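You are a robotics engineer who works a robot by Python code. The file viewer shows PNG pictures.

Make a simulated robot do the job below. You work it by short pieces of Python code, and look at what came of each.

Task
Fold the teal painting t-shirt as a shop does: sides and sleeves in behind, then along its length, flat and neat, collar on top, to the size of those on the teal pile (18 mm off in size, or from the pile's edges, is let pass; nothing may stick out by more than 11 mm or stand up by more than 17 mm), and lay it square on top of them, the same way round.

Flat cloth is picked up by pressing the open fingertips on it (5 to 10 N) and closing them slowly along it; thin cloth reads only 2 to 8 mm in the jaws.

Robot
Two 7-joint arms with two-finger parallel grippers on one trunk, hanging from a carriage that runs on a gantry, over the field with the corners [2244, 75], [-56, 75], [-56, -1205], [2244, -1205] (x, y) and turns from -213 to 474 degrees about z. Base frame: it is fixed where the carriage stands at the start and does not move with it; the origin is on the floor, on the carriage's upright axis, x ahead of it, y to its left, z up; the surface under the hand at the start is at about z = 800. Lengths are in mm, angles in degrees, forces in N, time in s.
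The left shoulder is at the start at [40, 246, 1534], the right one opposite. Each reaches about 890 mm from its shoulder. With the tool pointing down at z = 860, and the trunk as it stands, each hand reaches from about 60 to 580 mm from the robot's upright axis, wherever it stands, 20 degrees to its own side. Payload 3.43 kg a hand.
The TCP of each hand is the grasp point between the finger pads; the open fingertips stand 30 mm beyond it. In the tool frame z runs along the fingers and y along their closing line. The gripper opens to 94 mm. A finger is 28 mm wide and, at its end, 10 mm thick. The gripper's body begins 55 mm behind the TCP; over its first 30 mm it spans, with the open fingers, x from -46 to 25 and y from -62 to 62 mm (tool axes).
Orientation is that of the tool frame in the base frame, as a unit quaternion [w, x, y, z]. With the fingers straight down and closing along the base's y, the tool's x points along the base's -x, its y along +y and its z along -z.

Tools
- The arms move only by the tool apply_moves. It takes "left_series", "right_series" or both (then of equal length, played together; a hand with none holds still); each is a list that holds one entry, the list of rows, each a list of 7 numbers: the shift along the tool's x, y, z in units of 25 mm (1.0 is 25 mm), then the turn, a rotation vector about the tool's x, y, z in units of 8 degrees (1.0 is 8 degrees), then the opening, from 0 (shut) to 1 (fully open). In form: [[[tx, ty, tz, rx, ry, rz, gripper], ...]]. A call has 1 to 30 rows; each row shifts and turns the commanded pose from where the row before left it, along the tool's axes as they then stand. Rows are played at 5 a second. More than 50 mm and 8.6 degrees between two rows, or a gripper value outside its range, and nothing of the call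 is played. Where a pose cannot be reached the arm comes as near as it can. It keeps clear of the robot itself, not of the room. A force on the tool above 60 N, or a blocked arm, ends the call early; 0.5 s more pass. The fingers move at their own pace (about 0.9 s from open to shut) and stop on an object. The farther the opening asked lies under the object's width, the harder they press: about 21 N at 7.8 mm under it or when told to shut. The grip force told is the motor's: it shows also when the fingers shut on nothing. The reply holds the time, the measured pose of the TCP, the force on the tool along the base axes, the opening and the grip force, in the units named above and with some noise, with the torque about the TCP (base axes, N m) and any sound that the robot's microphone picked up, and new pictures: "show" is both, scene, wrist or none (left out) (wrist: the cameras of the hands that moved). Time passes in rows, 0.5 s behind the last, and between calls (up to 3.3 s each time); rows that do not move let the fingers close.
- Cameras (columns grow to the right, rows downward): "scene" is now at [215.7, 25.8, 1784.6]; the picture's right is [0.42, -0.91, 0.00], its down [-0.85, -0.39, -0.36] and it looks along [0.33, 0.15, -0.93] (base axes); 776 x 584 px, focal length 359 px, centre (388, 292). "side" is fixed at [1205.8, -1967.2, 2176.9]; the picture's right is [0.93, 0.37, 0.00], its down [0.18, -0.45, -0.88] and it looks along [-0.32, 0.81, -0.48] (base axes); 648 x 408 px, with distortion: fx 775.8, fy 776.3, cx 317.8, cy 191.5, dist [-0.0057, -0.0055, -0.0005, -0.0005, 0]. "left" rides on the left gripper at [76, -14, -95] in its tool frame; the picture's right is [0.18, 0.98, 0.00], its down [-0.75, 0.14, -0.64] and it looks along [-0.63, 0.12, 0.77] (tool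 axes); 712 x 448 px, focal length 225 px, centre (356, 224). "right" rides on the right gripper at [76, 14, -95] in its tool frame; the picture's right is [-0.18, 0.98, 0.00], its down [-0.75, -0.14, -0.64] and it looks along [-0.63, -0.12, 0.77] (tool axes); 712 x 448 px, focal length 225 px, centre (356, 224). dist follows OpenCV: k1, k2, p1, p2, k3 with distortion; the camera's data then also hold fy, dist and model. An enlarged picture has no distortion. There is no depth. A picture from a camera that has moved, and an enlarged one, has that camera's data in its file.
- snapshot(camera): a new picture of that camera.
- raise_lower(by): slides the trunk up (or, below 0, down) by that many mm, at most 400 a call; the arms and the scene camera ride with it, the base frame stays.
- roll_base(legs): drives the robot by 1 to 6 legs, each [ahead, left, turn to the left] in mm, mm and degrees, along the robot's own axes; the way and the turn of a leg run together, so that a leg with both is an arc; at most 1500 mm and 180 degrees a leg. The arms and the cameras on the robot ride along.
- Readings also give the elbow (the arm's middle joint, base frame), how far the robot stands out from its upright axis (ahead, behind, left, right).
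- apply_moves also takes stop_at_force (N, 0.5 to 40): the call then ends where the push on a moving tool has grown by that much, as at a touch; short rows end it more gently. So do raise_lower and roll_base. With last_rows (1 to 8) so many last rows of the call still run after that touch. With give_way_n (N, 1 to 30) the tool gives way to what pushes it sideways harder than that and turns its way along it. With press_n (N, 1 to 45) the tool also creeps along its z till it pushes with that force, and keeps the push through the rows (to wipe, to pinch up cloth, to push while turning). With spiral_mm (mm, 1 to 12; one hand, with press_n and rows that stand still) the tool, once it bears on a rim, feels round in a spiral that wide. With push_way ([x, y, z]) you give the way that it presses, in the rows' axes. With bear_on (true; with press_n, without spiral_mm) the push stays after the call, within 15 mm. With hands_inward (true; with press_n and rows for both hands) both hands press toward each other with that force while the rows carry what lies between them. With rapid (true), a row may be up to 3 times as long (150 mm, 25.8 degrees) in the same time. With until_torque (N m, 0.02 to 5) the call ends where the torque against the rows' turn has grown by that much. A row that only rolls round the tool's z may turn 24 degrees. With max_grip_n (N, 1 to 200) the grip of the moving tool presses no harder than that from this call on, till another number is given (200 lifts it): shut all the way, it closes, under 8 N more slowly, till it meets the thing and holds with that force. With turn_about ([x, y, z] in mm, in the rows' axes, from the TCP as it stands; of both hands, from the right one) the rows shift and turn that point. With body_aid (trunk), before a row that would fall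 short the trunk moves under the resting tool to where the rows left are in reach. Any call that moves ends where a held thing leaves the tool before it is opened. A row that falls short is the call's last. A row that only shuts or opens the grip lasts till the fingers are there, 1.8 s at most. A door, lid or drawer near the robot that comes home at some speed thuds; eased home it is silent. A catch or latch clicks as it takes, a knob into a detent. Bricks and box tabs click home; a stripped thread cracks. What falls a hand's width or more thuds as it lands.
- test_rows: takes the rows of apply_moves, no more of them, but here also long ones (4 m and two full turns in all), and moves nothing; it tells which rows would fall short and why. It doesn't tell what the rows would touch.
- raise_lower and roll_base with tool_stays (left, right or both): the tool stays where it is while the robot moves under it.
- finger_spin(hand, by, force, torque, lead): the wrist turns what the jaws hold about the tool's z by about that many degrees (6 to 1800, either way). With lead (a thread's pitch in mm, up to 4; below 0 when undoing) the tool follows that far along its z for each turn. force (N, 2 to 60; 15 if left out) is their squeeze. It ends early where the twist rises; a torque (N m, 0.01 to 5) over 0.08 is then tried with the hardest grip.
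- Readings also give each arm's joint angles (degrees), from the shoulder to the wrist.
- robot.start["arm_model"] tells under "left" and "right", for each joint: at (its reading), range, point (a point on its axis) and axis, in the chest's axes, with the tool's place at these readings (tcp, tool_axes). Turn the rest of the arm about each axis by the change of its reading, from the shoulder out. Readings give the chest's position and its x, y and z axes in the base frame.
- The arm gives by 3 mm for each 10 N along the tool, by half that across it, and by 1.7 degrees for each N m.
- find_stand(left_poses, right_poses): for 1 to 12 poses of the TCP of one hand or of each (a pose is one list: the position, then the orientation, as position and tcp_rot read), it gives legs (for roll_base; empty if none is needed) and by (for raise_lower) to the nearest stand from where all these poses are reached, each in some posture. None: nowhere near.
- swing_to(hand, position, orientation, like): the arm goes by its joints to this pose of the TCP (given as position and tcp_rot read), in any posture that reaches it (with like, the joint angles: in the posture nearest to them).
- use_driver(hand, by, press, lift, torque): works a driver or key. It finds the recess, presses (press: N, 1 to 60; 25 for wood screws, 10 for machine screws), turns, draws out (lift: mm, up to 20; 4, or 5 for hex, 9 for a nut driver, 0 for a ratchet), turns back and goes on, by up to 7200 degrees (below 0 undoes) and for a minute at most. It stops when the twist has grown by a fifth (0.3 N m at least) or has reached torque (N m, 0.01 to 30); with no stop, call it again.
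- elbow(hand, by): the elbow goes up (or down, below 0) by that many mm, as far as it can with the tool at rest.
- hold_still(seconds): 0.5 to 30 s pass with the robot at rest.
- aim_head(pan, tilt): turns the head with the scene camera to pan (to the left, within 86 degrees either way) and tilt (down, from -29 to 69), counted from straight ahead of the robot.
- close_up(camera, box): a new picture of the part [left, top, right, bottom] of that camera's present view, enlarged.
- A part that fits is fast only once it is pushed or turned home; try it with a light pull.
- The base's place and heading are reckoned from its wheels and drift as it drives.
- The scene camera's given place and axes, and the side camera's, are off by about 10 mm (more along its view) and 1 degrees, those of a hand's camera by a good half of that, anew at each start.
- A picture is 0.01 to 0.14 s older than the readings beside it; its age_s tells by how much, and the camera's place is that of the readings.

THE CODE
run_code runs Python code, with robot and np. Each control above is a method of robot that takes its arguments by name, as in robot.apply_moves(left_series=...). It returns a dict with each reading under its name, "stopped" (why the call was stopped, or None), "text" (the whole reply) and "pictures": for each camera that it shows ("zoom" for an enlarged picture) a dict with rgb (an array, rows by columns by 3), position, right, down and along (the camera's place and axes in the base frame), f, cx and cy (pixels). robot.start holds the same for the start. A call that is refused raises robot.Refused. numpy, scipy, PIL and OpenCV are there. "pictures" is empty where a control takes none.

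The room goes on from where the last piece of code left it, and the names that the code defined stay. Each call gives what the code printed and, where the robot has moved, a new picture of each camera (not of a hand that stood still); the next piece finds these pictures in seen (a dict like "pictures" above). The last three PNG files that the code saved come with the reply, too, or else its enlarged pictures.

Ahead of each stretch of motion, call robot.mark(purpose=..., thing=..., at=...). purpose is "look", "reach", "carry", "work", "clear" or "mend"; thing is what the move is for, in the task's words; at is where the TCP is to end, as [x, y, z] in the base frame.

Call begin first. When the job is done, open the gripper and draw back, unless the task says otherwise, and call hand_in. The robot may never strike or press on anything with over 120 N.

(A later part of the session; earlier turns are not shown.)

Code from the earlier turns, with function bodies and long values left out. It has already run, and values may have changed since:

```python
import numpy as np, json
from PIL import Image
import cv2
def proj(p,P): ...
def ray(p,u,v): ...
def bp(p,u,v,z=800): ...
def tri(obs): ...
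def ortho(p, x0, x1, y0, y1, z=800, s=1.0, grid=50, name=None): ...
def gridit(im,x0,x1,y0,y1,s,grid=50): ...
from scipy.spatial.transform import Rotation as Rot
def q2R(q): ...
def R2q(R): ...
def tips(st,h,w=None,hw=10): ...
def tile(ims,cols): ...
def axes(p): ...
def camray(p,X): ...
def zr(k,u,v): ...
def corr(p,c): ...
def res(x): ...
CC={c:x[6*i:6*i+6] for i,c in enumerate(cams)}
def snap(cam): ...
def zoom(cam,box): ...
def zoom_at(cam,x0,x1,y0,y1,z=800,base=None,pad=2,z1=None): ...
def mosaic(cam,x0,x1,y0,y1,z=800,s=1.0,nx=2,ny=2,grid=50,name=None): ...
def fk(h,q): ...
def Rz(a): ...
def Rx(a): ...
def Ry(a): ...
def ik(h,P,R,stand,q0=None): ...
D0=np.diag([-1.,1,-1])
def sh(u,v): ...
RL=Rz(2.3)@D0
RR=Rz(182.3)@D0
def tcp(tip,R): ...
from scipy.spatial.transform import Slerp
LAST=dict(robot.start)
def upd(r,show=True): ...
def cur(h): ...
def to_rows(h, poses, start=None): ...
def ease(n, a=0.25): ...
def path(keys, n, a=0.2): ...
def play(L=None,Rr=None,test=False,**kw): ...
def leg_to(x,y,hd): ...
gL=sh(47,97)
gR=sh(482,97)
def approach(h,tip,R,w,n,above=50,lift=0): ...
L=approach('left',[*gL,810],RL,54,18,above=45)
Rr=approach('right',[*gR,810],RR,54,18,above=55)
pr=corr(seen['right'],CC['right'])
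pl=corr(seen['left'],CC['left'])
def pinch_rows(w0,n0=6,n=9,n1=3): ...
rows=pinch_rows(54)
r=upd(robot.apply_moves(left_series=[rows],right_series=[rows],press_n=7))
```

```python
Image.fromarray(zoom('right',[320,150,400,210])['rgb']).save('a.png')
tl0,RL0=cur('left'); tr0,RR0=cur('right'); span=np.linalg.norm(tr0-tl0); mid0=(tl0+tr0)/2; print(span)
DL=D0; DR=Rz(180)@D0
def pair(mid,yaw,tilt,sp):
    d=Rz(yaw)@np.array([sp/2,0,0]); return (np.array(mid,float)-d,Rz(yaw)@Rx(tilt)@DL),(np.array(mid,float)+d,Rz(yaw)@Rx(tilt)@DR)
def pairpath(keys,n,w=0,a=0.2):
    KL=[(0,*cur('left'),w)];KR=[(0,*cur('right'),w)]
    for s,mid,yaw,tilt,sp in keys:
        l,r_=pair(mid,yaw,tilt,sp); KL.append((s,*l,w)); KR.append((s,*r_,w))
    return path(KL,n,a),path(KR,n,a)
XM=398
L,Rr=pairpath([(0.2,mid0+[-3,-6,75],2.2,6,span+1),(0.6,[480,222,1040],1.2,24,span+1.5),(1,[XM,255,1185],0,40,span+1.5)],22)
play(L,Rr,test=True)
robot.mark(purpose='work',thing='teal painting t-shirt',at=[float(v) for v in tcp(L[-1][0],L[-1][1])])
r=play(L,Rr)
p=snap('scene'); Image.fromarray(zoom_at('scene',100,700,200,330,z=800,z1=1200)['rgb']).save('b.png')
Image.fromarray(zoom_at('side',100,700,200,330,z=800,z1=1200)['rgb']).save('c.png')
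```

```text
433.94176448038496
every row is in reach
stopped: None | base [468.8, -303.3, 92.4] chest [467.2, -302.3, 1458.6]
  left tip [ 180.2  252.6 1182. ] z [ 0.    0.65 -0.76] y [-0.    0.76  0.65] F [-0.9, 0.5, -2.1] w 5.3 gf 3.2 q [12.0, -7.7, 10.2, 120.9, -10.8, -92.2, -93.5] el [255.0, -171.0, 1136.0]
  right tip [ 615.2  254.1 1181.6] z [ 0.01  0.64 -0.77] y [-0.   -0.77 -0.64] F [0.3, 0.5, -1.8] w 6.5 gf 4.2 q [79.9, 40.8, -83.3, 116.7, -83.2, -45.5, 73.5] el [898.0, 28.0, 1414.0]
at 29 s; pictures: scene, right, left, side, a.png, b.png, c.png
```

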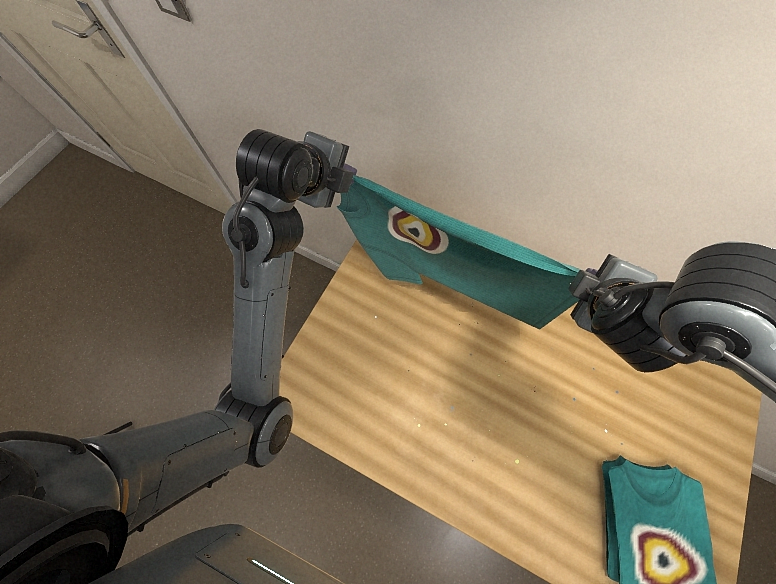

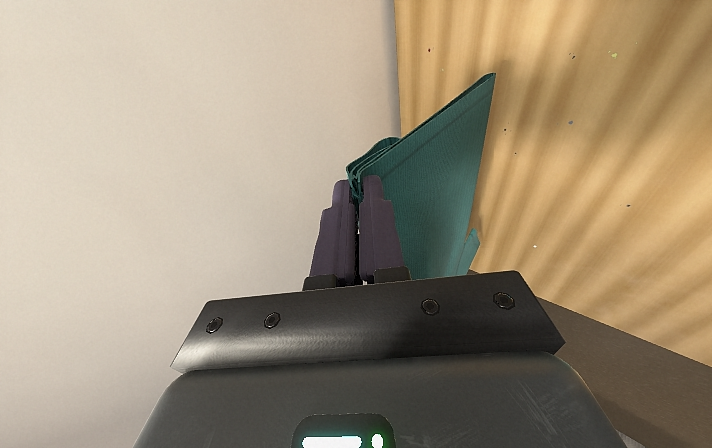

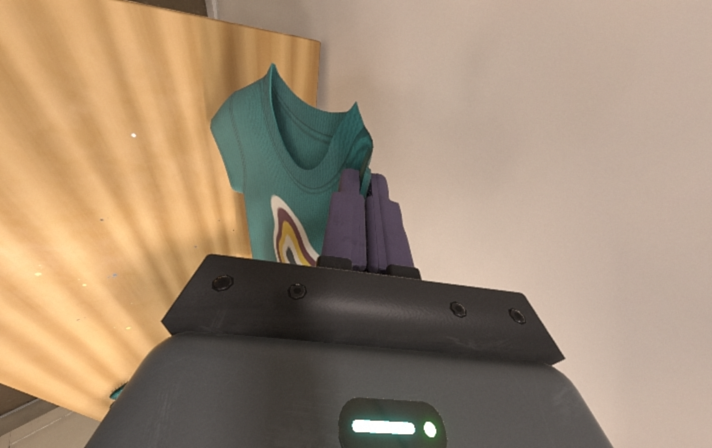

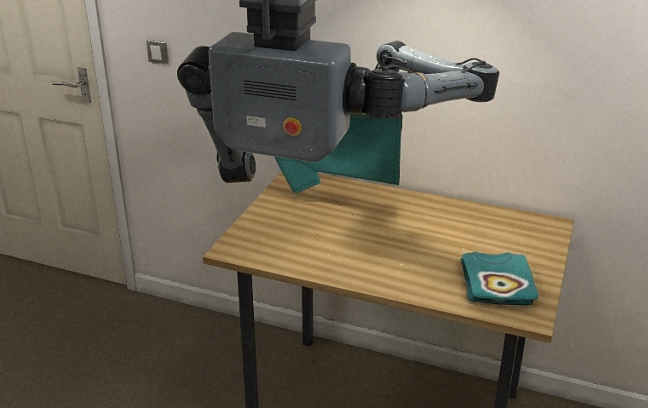

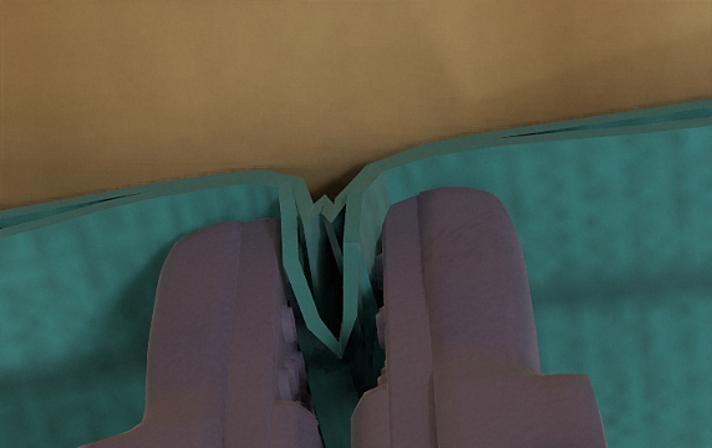

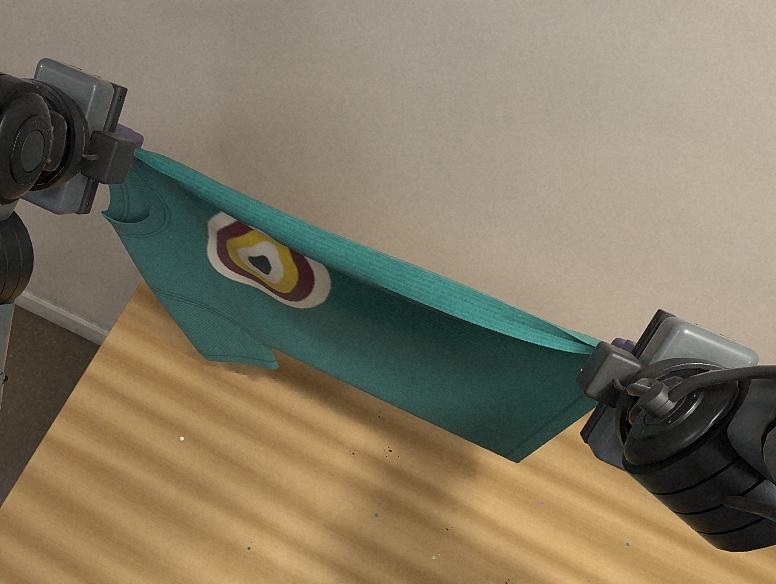

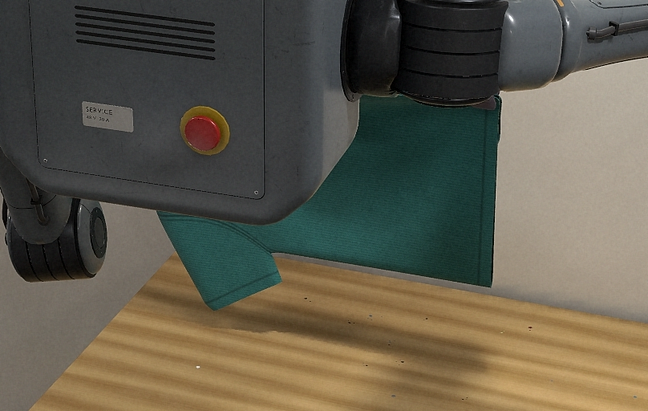

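```python
Image.fromarray(zoom('right',[310,110,450,215])['rgb']).save('a.png')
Image.fromarray(zoom('left',[190,40,430,220])['rgb']).save('b.png')
ps=zoom_at('scene',100,700,200,330,z=800,z1=1200); pd_=zoom_at('side',100,700,200,330,z=800,z1=1200)
Image.fromarray(pd_['rgb']).save('c.png')
print('sleeve tip',tri([(ps,207,360),(pd_,214,310)]))
print('hem corner',tri([(ps,517,462),(pd_,491,287)]))
print(cur('left')[0],cur('right')[0])
sp=span+1.5
L,Rr=pairpath([(0.12,[XM,240,1150],0,41,sp),(0.55,[XM,70,965],0,46,sp),(0.88,[XM,-80,835],0,50,sp),(1,[XM,-125,820],0,50,sp)],28)
play(L,Rr,test=True)
```

```text
sleeve tip (array([266.49620295, 243.46403803, 826.83454077]), [np.float64(3.0980707154673834), np.float64(3.098070715467548)])
hem corner (array([636.81994067, 250.68828061, 931.33218846]), [np.float64(1.4354755857373322), np.float64(1.435475585737394)])
[ 180.23569789  252.57987659 1181.99980111] [ 615.16660795  254.09048858 1181.64237505]
every row is in reach
at 30 s; pictures: scene, side, a.png, b.png, c.png
```

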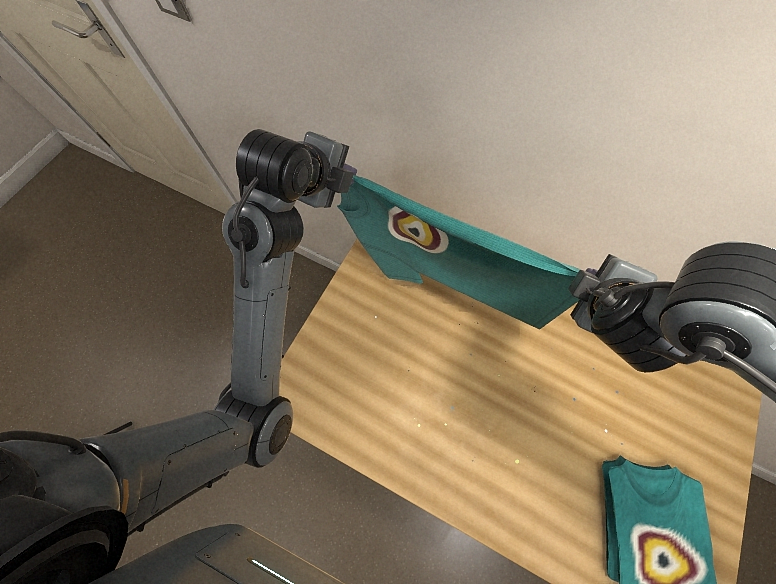

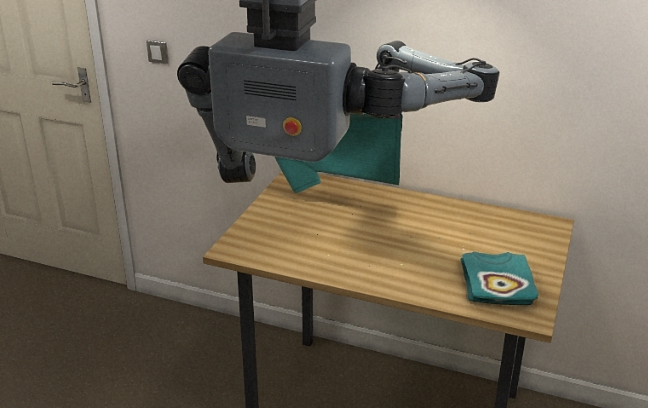

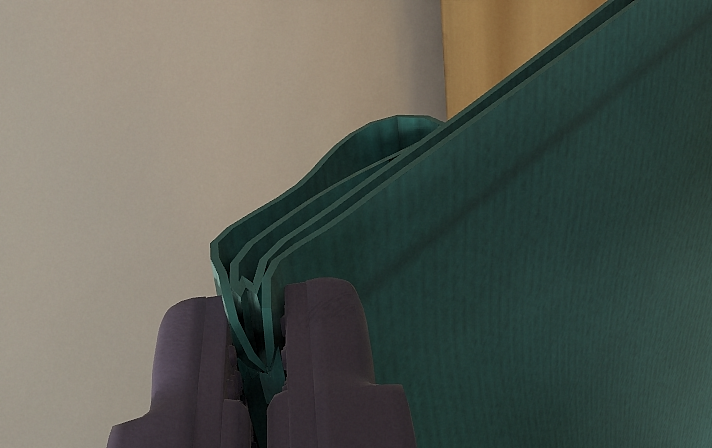

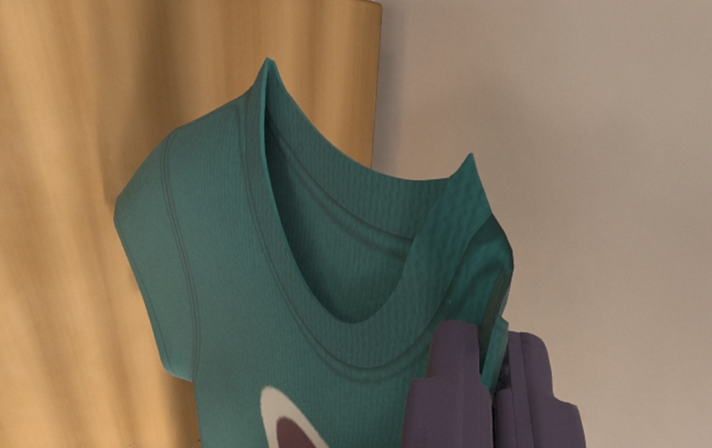

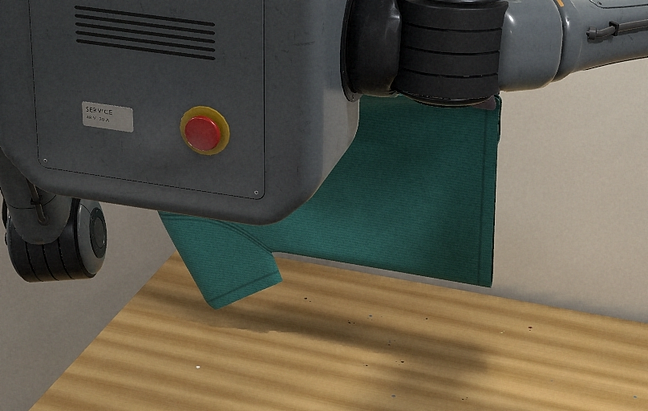

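```python
XM=402
L,Rr=pairpath([(0.10,[399,241,1150],0,41,sp),(0.53,[XM,70,972],0,46,sp),(0.89,[XM,-85,838],0,50,sp),(1,[XM,-125,819],0,50,sp)],30)
robot.mark(purpose='work',thing='teal painting t-shirt',at=[float(v) for v in tcp(L[-1][0],L[-1][1])])
r=play(L,Rr)
mosaic('scene',80,720,-220,300,z=803,s=1.5,nx=2,ny=2,name='a.png')
Image.fromarray(zoom_at('side',100,700,-200,280,z=800,z1=830)['rgb']).save('b.png')
```

```text
stopped: None | base [468.8, -303.2, 92.4] chest [467.1, -302.3, 1459.1]
  left tip [ 182. -127.  821.] z [-0.    0.76 -0.65] y [0.01 0.65 0.76] F [-2.2, 2.2, -0.4] w 5.3 gf 3.5 q [-52.7, -7.6, 15.4, 99.7, -18.2, 2.7, -96.9] el [266.0, -520.0, 1231.0]
  right tip [ 618.8 -124.1  818.6] z [-0.    0.77 -0.64] y [ 0.   -0.64 -0.77] F [0.3, 3.5, -1.0] w 6.5 gf 3.9 q [38.6, 8.1, -147.7, 93.3, -50.7, -105.2, 110.5] el [735.0, -61.0, 1179.0]
at 36 s; pictures: scene, right, left, side, a.png, b.png
```

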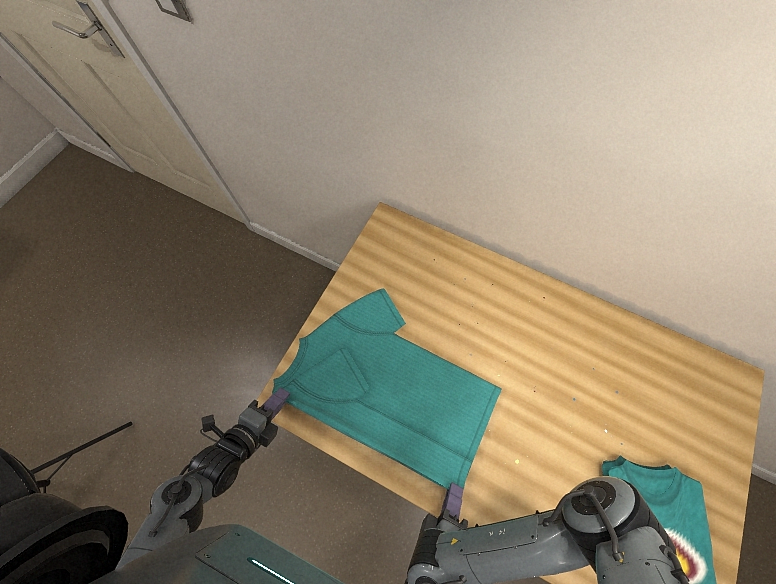

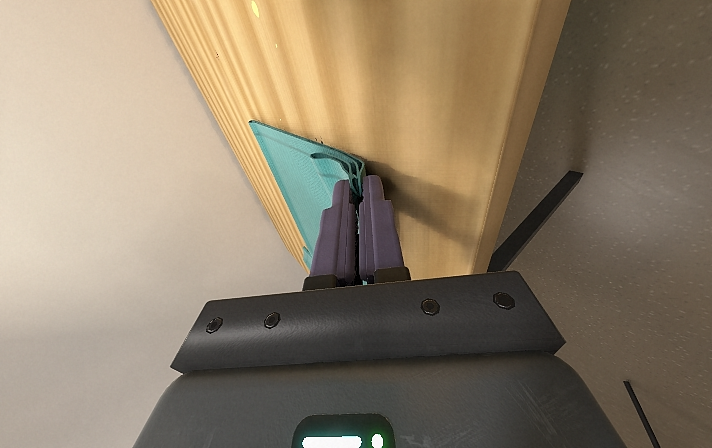

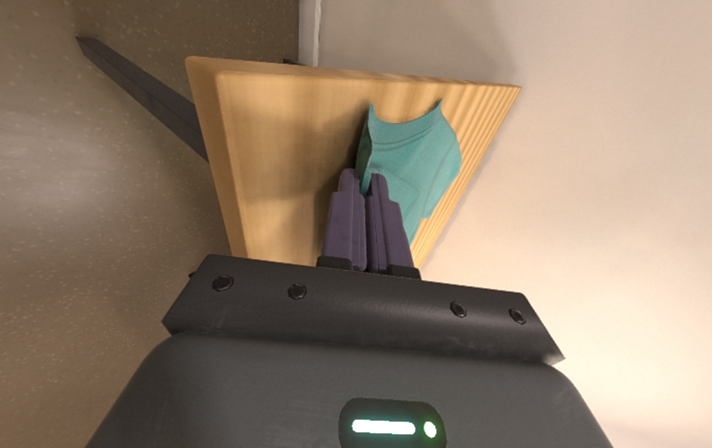

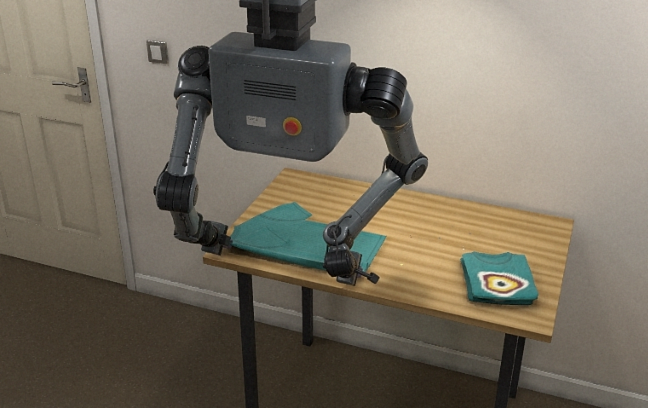

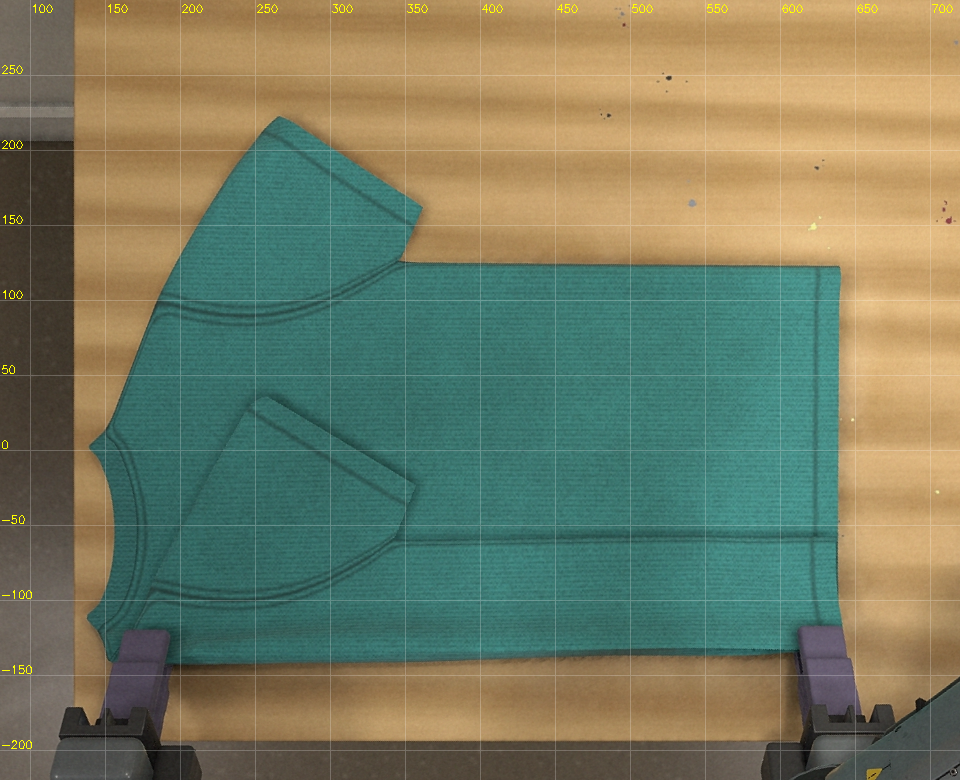

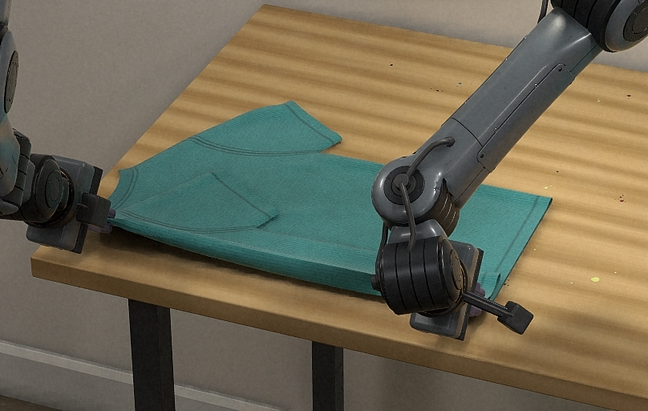

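```python
def release(h,w,back,up,n0=4,n=7,w1=None):
    t0,R=cur(h); hd=R[:,2].copy(); hd[2]=0; hd/=np.linalg.norm(hd)
    w1=w if w1 is None else w1
    P=[(t0,R,w*min(1,(i+2)/3)) for i in range(n0)]
    P+=path([(0,t0,R,w),(0.6,t0-hd*back*.72+[0,0,up*.3],R,w),(1,t0-hd*back+[0,0,up],R,w1)],n)
    return P
L=release('left',22,42,32); Rr=release('right',22,42,32)
play(L,Rr,test=True)
robot.mark(purpose='clear',thing='teal painting t-shirt',at=[float(v) for v in tcp(L[-1][0],L[-1][1])])
r=play(L,Rr)
mosaic('scene',80,720,-220,300,z=803,s=1.5,nx=2,ny=2,name='a.png')
Image.fromarray(zoom_at('side',100,700,-200,280,z=800,z1=830)['rgb']).save('b.png')
```

```text
every row is in reach
stopped: None | base [468.8, -303.2, 92.4] chest [467.1, -302.3, 1458.2]
  left tip [ 181.6 -168.2  853. ] z [-0.    0.76 -0.65] y [0.01 0.65 0.76] F [-2.3, 1.0, -0.8] w 22.3 gf 0.1 q [-60.9, -9.1, 16.6, 106.2, -20.3, 4.8, -96.2] el [275.0, -549.0, 1269.0]
  right tip [ 618.8 -166.   850.4] z [-0.    0.77 -0.64] y [ 0.   -0.64 -0.77] F [0.4, 1.9, -2.0] w 21.7 gf 0.0 q [33.9, 13.5, -142.5, 100.0, -51.4, -114.9, 105.9] el [766.0, -85.0, 1167.0]
at 39 s; pictures: scene, right, left, side, a.png, b.png
```

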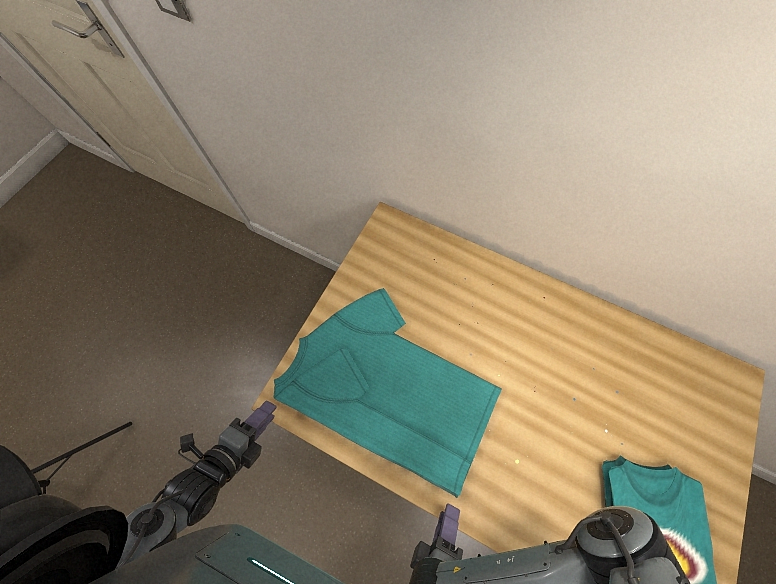

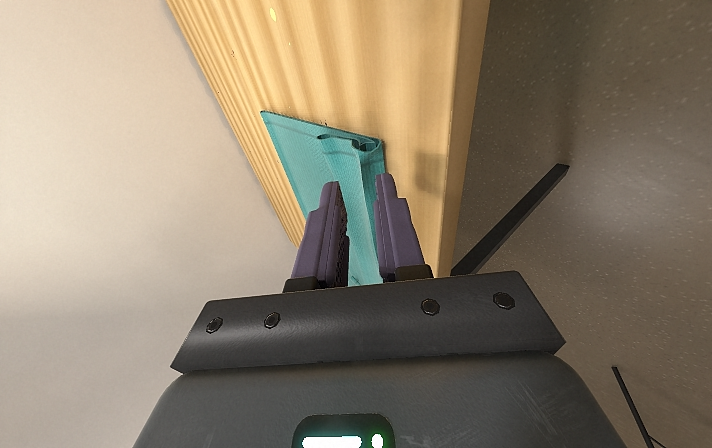

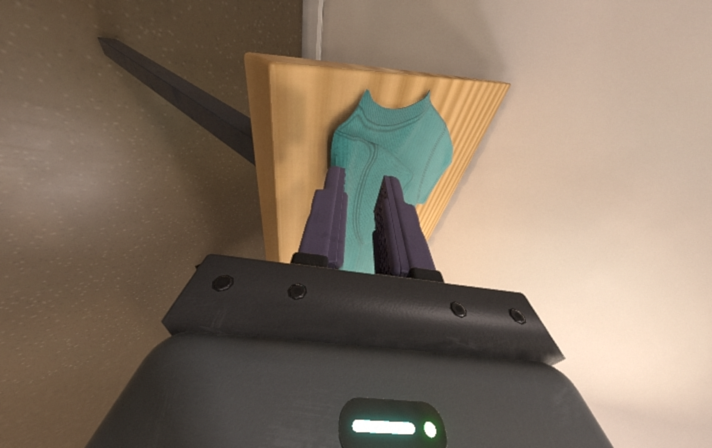

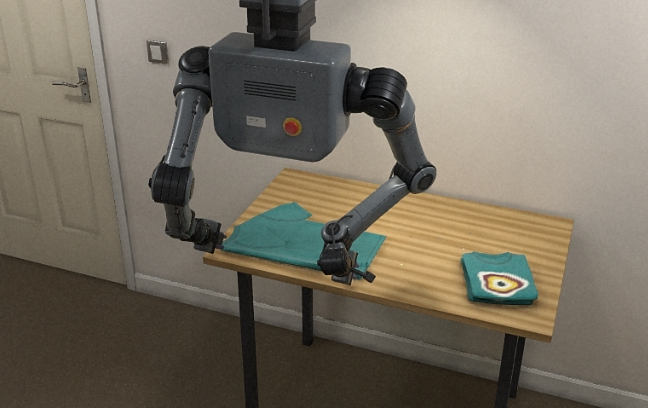

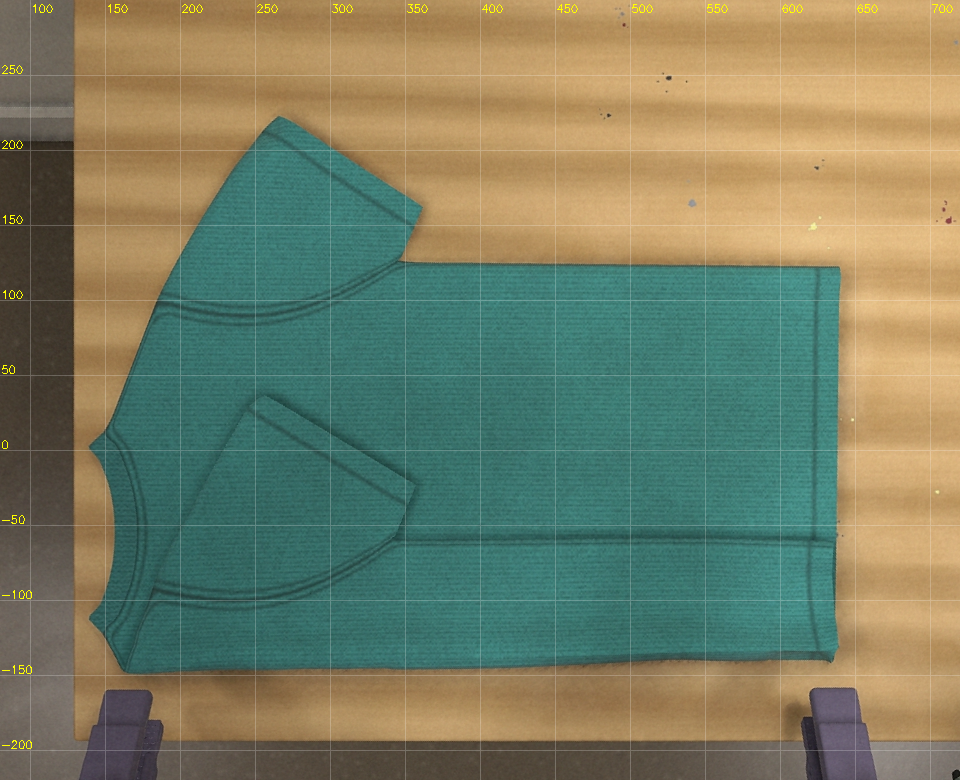

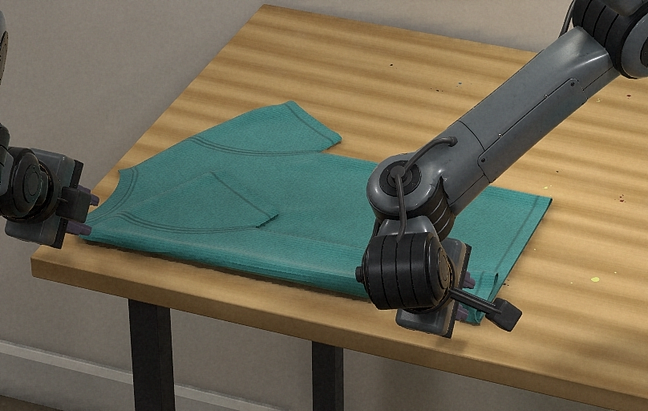

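```python
pa=zoom('right',[300,115,400,180]); Image.fromarray(pa['rgb']).save('a.png')
pb=zoom_at('scene',560,660,-160,-40,z=800,z1=830); Image.fromarray(pb['rgb']).save('b.png')
pc_=zoom('left',[300,70,470,210]); Image.fromarray(pc_['rgb']).save('c.png')
```

```text
at 39 s; pictures: a.png, b.png, c.png
```

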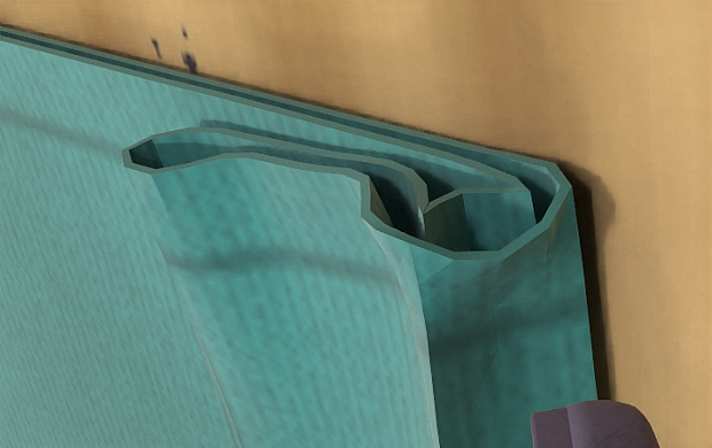

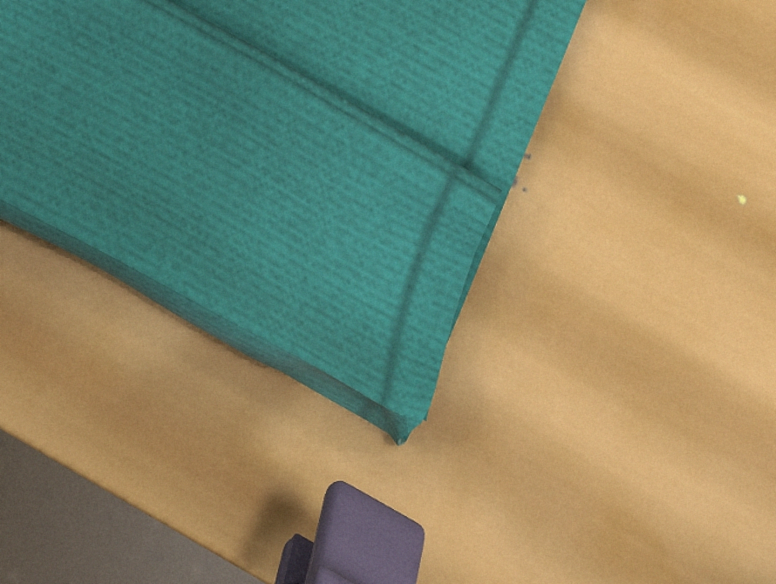

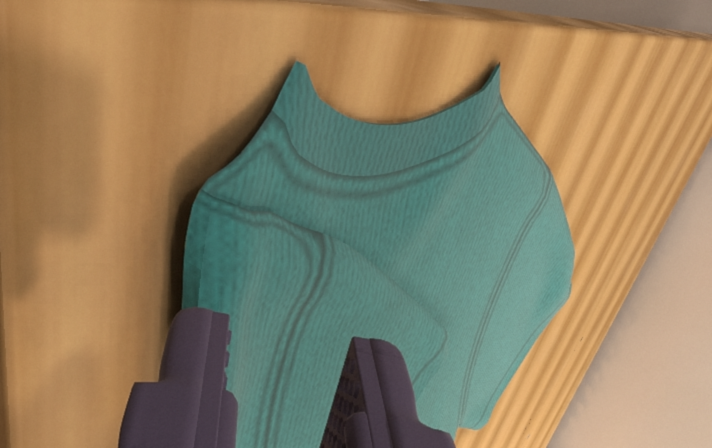

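```python
def bpx(p,u,v,x):
    d=ray(p,u,v); t=(x-p['position'][0])/d[0]; return p['position']+t*d
for nm,(u,v) in dict(bot0=(0,30),bot1=(555,163),edge=(571,188),top1=(530,245),top2=(480,260),top3=(420,245),top4=(365,215),flap=(350,178),flap2=(230,158),end=(125,158),pleat=(425,210)).items():
    print(nm,bpx(pa,u,v,637).round(1))
mosaic('scene',120,400,-170,240,z=803,s=2.2,nx=1,ny=2,name='a.png',grid=20)
mosaic('scene',480,680,-170,160,z=803,s=2.6,nx=1,ny=2,name='b.png',grid=20);
```

```text
bot0 [637.  -10.8 806.8]
bot1 [ 637.  -144.2  808.5]
edge [ 637.  -150.9  812.6]
top1 [ 637.  -157.4  824.6]
top2 [ 637.  -155.4  829.3]
top3 [ 637.  -146.9  829.9]
top4 [ 637.  -135.   827.6]
flap [ 637.  -124.8  821.6]
flap2 [ 637.  -104.4  824.3]
end [637.  -89.9 830.5]
pleat [ 637.  -140.4  823.7]
at 39 s; pictures: a.png, b.png
```

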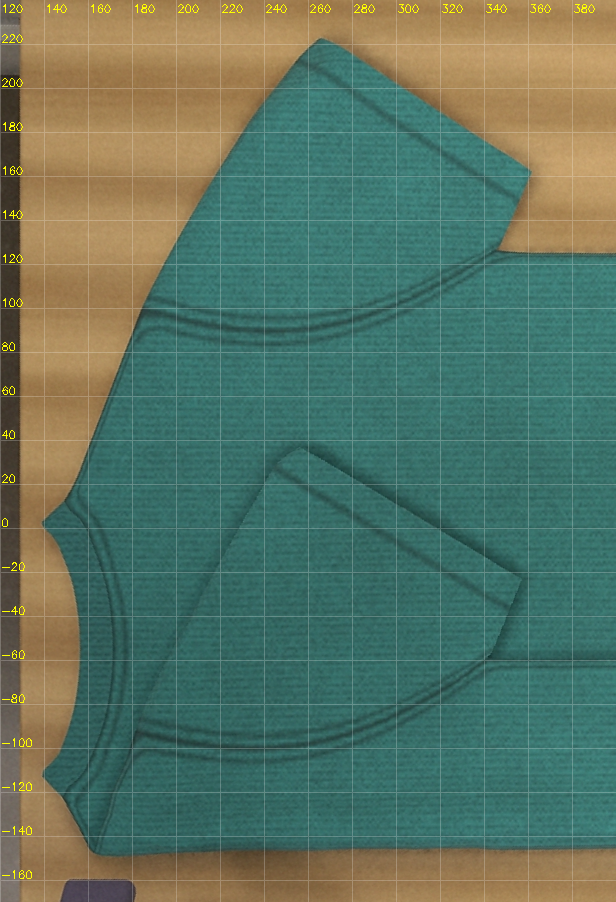

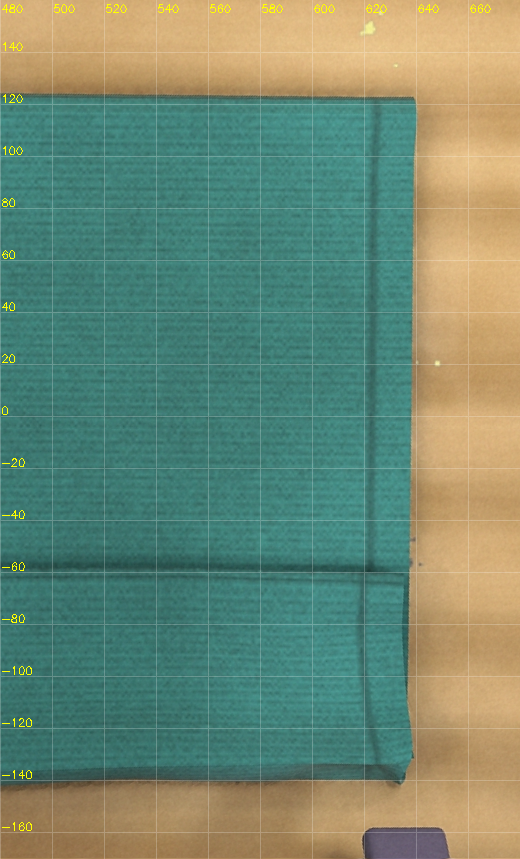

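```python
p=zoom_at('side',130,360,-160,-60,z=799,z1=830); im=p['rgb'].copy()
for x in range(170,360,40):
    for z in (799,809,819):
        u,v=proj(p,[x,-146,z]); cv2.circle(im,(int(u),int(v)),1,(255,0,0),-1)
Image.fromarray(im).save('a.png')
p=zoom_at('side',340,570,-160,-60,z=799,z1=830); im=p['rgb'].copy()
for x in range(350,560,40):
    for z in (799,809,819):
        u,v=proj(p,[x,-143,z]); cv2.circle(im,(int(u),int(v)),1,(255,0,0),-1)
Image.fromarray(im).save('b.png')
Image.fromarray(zoom('right',[290,130,420,290])['rgb']).save('c.png')
```

```text
at 39 s; pictures: a.png, b.png, c.png
```

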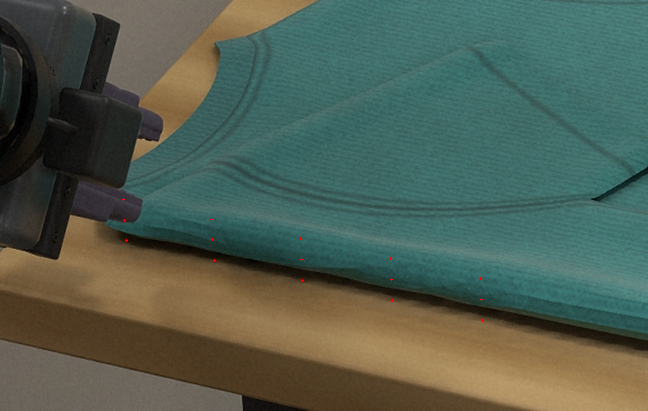

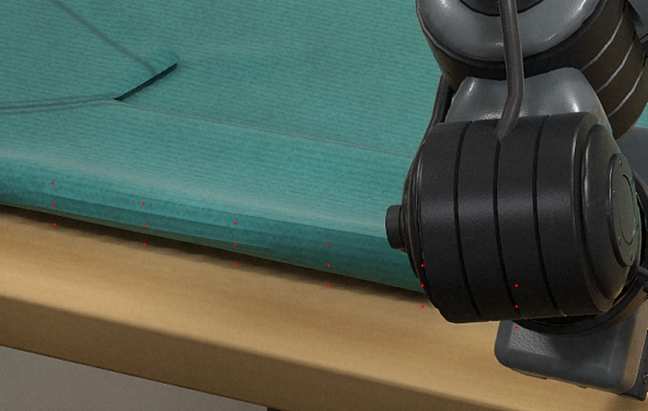

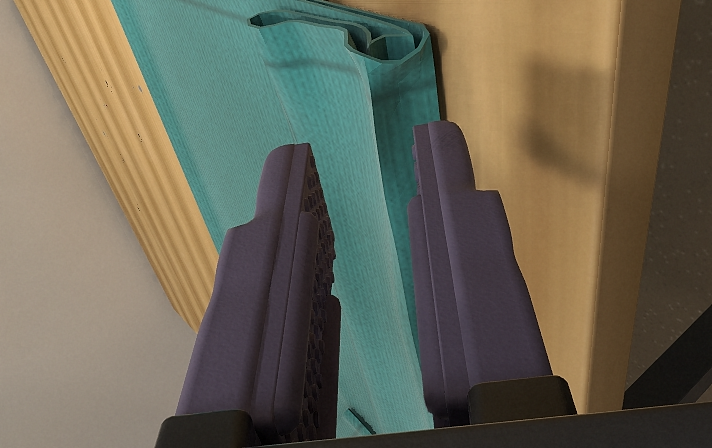

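```python
nS=np.array([0.534,0.845]); MS=np.array([313.5,192.]); wS=40; wH=38
cS=MS-nS*(6+wS/2); cH=np.array([621.5,122.5-4-wH/2])
RS=Rz(-32.3)@DL; RH=DR
def over(h,tip,R,w,n,zmid=880):
    t0,R0=cur(h); w0=LAST[h+'_grip_width']; tip=np.array(tip,float); S=Slerp([0,1],Rot.from_matrix([R0,R]))
    m1=t0+(tip-t0)*.45; m1[2]=zmid; m2=t0+(tip-t0)*.92; m2[2]=tip[2]+32
    return path([(0,t0,R0,w0),(0.42,m1,S(.5).as_matrix(),w),(0.85,m2,S(.95).as_matrix(),w),(1,tip,R,w)],n)
L=over('left',[*cS,809],RS,wS,16); Rr=over('right',[*cH,809],RH,wH,16)
play(L,Rr,test=True)
def long_rows(h,poses):
    t0,R0=cur(h); p0=tcp(t0,R0); rows=[]
    for tip,R,w in poses:
        p=tcp(tip,R); t=R0.T@(p-p0); rv=np.degrees(Rot.from_matrix(R0.T@R).as_rotvec())
        rows.append([*map(float,t/25),*map(float,rv/8),float(np.clip(w/94,0,1))]); p0,R0=p,R
    return rows
def fold2(ES,EH,ycS,ycH,phi,TI=50):
    f=phi/180; c,s=np.cos(np.radians(phi)),np.sin(np.radians(phi)); rS=ES[1]-ycS; rH=EH[1]-ycH
    tS=np.array([ES[0],ycS+rS*c+3*f,ES[2]+0.82*rS*s+(826-ES[2])*f]); tH=np.array([EH[0],ycH+rH*c,EH[2]+0.95*rH*s+(820-EH[2])*f])
    yaw=-32.3*c; pit=22*s   # the pinched ridge follows the sleeve's end as it turns over
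    return (tS,Rz(yaw)@Ry(pit)@Rx(TI*f)@DL,0),(tH,Rx(TI*f)@DR,0)
ES=np.array([*(MS-nS*(6+wS-3)),802.5]); EH=np.array([621.5,122.5-4-wH+3,802.5])
fl=[fold2(ES,EH,50,53,ph) for ph in range(0,181,20)]
print(robot.test_rows(left_series=[long_rows('left',L+[f[0] for f in fl])],right_series=[long_rows('right',Rr+[f[1] for f in fl])])['text'])
robot.mark(purpose='reach',thing='teal painting t-shirt',at=[float(cS[0]),float(cS[1]),832])
r=play(L,Rr)
```

```text
every row is in reach
every row is in reach
stopped: None | base [468.8, -303.3, 92.4] chest [467.0, -302.3, 1457.9]
  left tip [300.4 169.7 810.8] z [ 0.    0.01 -1.  ] y [0.53 0.85 0.01] F [-1.0, 0.1, 0.8] w 40.3 gf 0.0 q [11.5, -2.7, -12.1, 66.8, -0.1, -78.3, -112.1] el [238.0, -174.0, 1133.0]
  right tip [622.3  99.9 808.7] z [ 0.  0. -1.] y [-0. -1. -0.] F [0.6, -1.2, 1.6] w 37.5 gf 0.1 q [65.4, 23.9, -123.1, 80.0, -44.0, -15.5, 58.9] el [813.0, 36.0, 1309.0]
at 43 s; pictures: scene, right, left, side
```

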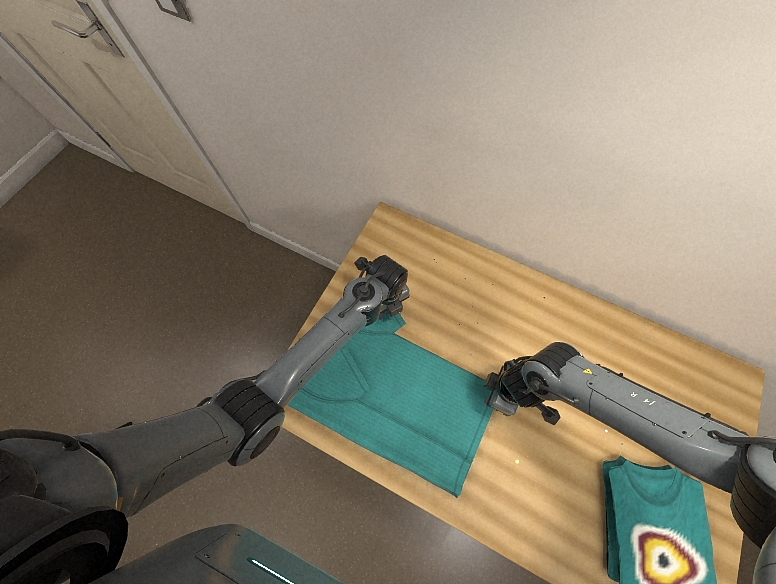

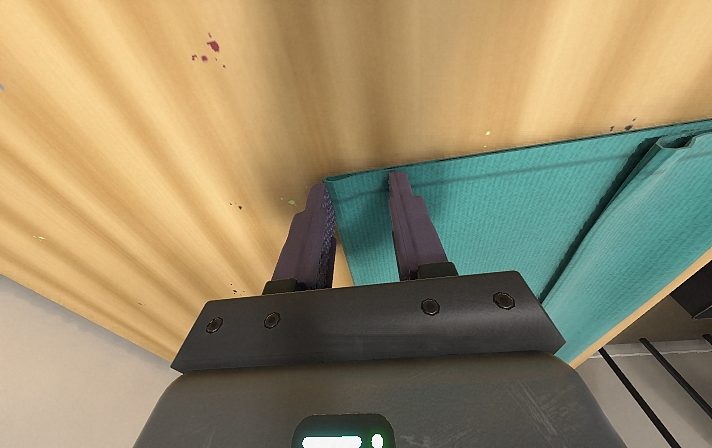

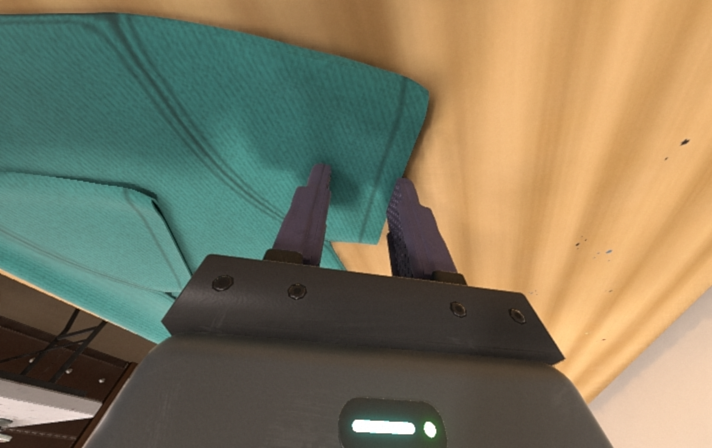

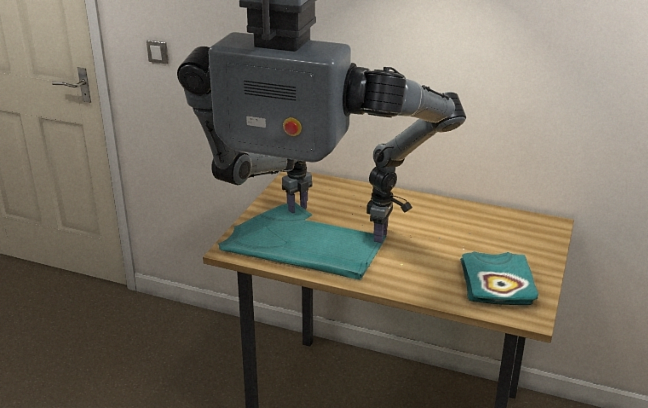

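```python
def in_tool(h,P):
    t,R=cur(h); return R.T@(np.asarray(P)-t)
for h,box,nm in(('left',[290,60,470,260],'a.png'),('right',[290,140,430,300],'b.png')):
    p=zoom(h,box); im=p['rgb'].copy(); t,R=cur(h); w=LAST[h+'_grip_width']
    for sy in(-1,1):
        Q=np.array([t+R@np.array([sx*14,sy*(w/2+d),0]) for sx,d in((-1,0),(1,0),(1,10),(-1,10))]); Q[:,2]=802.5
        cv2.polylines(im,[proj(p,Q).astype(np.int32)],True,(255,0,0),1)
    Image.fromarray(im).save(nm)
pr=corr(seen['right'],CC['right']); pl=corr(seen['left'],CC['left'])
for h,p,uv in(('right',pr,(325,179)),('right',pr,(354,286)),('left',pl,(430,95)),('left',pl,(378,244)),('left',pl,(403,172))):
    P=bp(p,*uv,802.5); print(h,P.round(1),in_tool(h,P).round(1))
```

```text
right [634.8 120.6 802.5] [ 12.5 -20.7   6.2]
right [516.8 123.9 802.5] [-105.6  -23.8    6.2]
left [264.9 221.7 802.5] [57.9 25.   8.4]
left [358.9 162.5 802.5] [-53.3  25.2   8.5]
left [302.5 198.  802.5] [13.4 25.   8.5]
at 43 s; pictures: a.png, b.png
```

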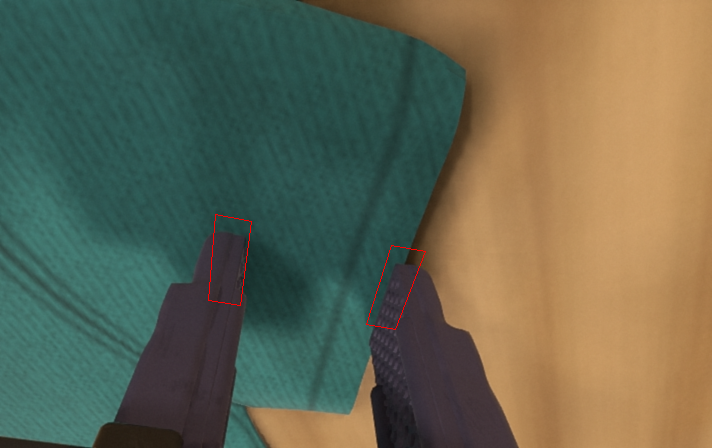

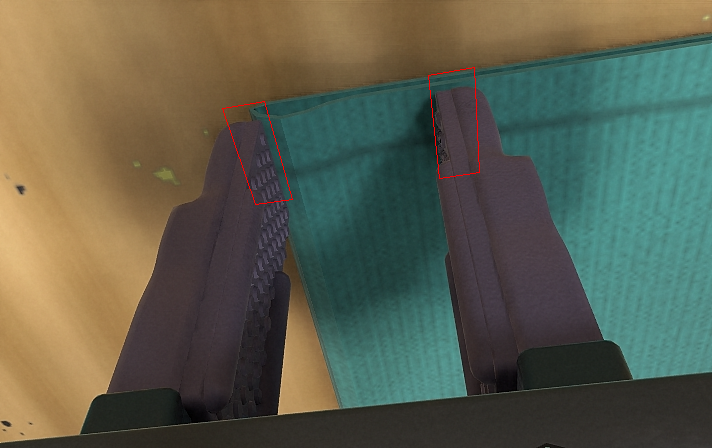

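```python
tl,_=cur('left'); tr,_=cur('right')
tl1=tl+np.r_[-3*nS,-5]; tr1=tr+[-4,-4.5,-3.5]
r=play([((tl+tl1)/2,RS,wS),(tl1,RS,wS)],[((tr+tr1)/2,RH,wH),(tr1,RH,wH)])
def pinch_shift(w0,sgn,n0=3,n=7,n1=2,wend=5):
    rows=[[0,0,0,0,0,0,w0/94]]*n0; wp=w0
    for i in range(n):
        w=w0*(1-(i+1)/n); we=max(w,wend); rows.append([0,float(sgn*(wp-we)/2/25),0,0,0,0,float(w/94)]); wp=we
    return rows+[[0,0,0,0,0,0,0]]*n1
r=upd(robot.apply_moves(left_series=[pinch_shift(wS,-1)],right_series=[pinch_shift(wH,+1)],press_n=7))
Image.fromarray(zoom('left',[290,70,450,260])['rgb']).save('a.png')
Image.fromarray(zoom('right',[300,140,420,230])['rgb']).save('b.png')
mosaic('scene',80,720,-220,300,z=803,s=1.5,nx=2,ny=2,name='c.png');
```

```text
stopped: None | base [468.8, -303.3, 92.4] chest [467.1, -302.3, 1457.9]
  left tip [298.6 167.2 805.6] z [ 0.   -0.01 -1.  ] y [ 0.53  0.85 -0.01] F [0.1, 2.0, 0.4] w 40.3 gf 0.0 q [11.8, -2.6, -12.1, 65.6, -0.2, -78.0, -112.0] el [238.0, -172.0, 1133.0]
  right tip [619.   95.5 804.9] z [ 0.  0. -1.] y [-0. -1. -0.] F [0.4, 1.0, 1.1] w 37.5 gf 0.0 q [64.7, 23.4, -123.1, 79.9, -43.7, -16.1, 59.2] el [811.0, 35.0, 1305.0]
stopped: None | base [468.8, -303.2, 92.4] chest [467.1, -301.8, 1458.0]
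  left tip [289.4 154.7 802.6] z [ 0.  0. -1.] y [0.53 0.85 0.  ] F [-0.7, 1.4, 6.5] w 6.2 gf 3.3 q [9.0, -1.6, -11.5, 68.8, -1.1, -77.9, -111.9] el [232.0, -188.0, 1128.0]
  right tip [618.   80.7 802.5] z [ 0.  0. -1.] y [-0. -1. -0.] F [-0.6, 1.0, 6.9] w 7.4 gf 4.5 q [63.8, 24.1, -123.0, 82.0, -43.6, -18.2, 59.9] el [815.0, 31.0, 1301.0]
at 51 s; pictures: scene, right, left, side, a.png, b.png, c.png
```

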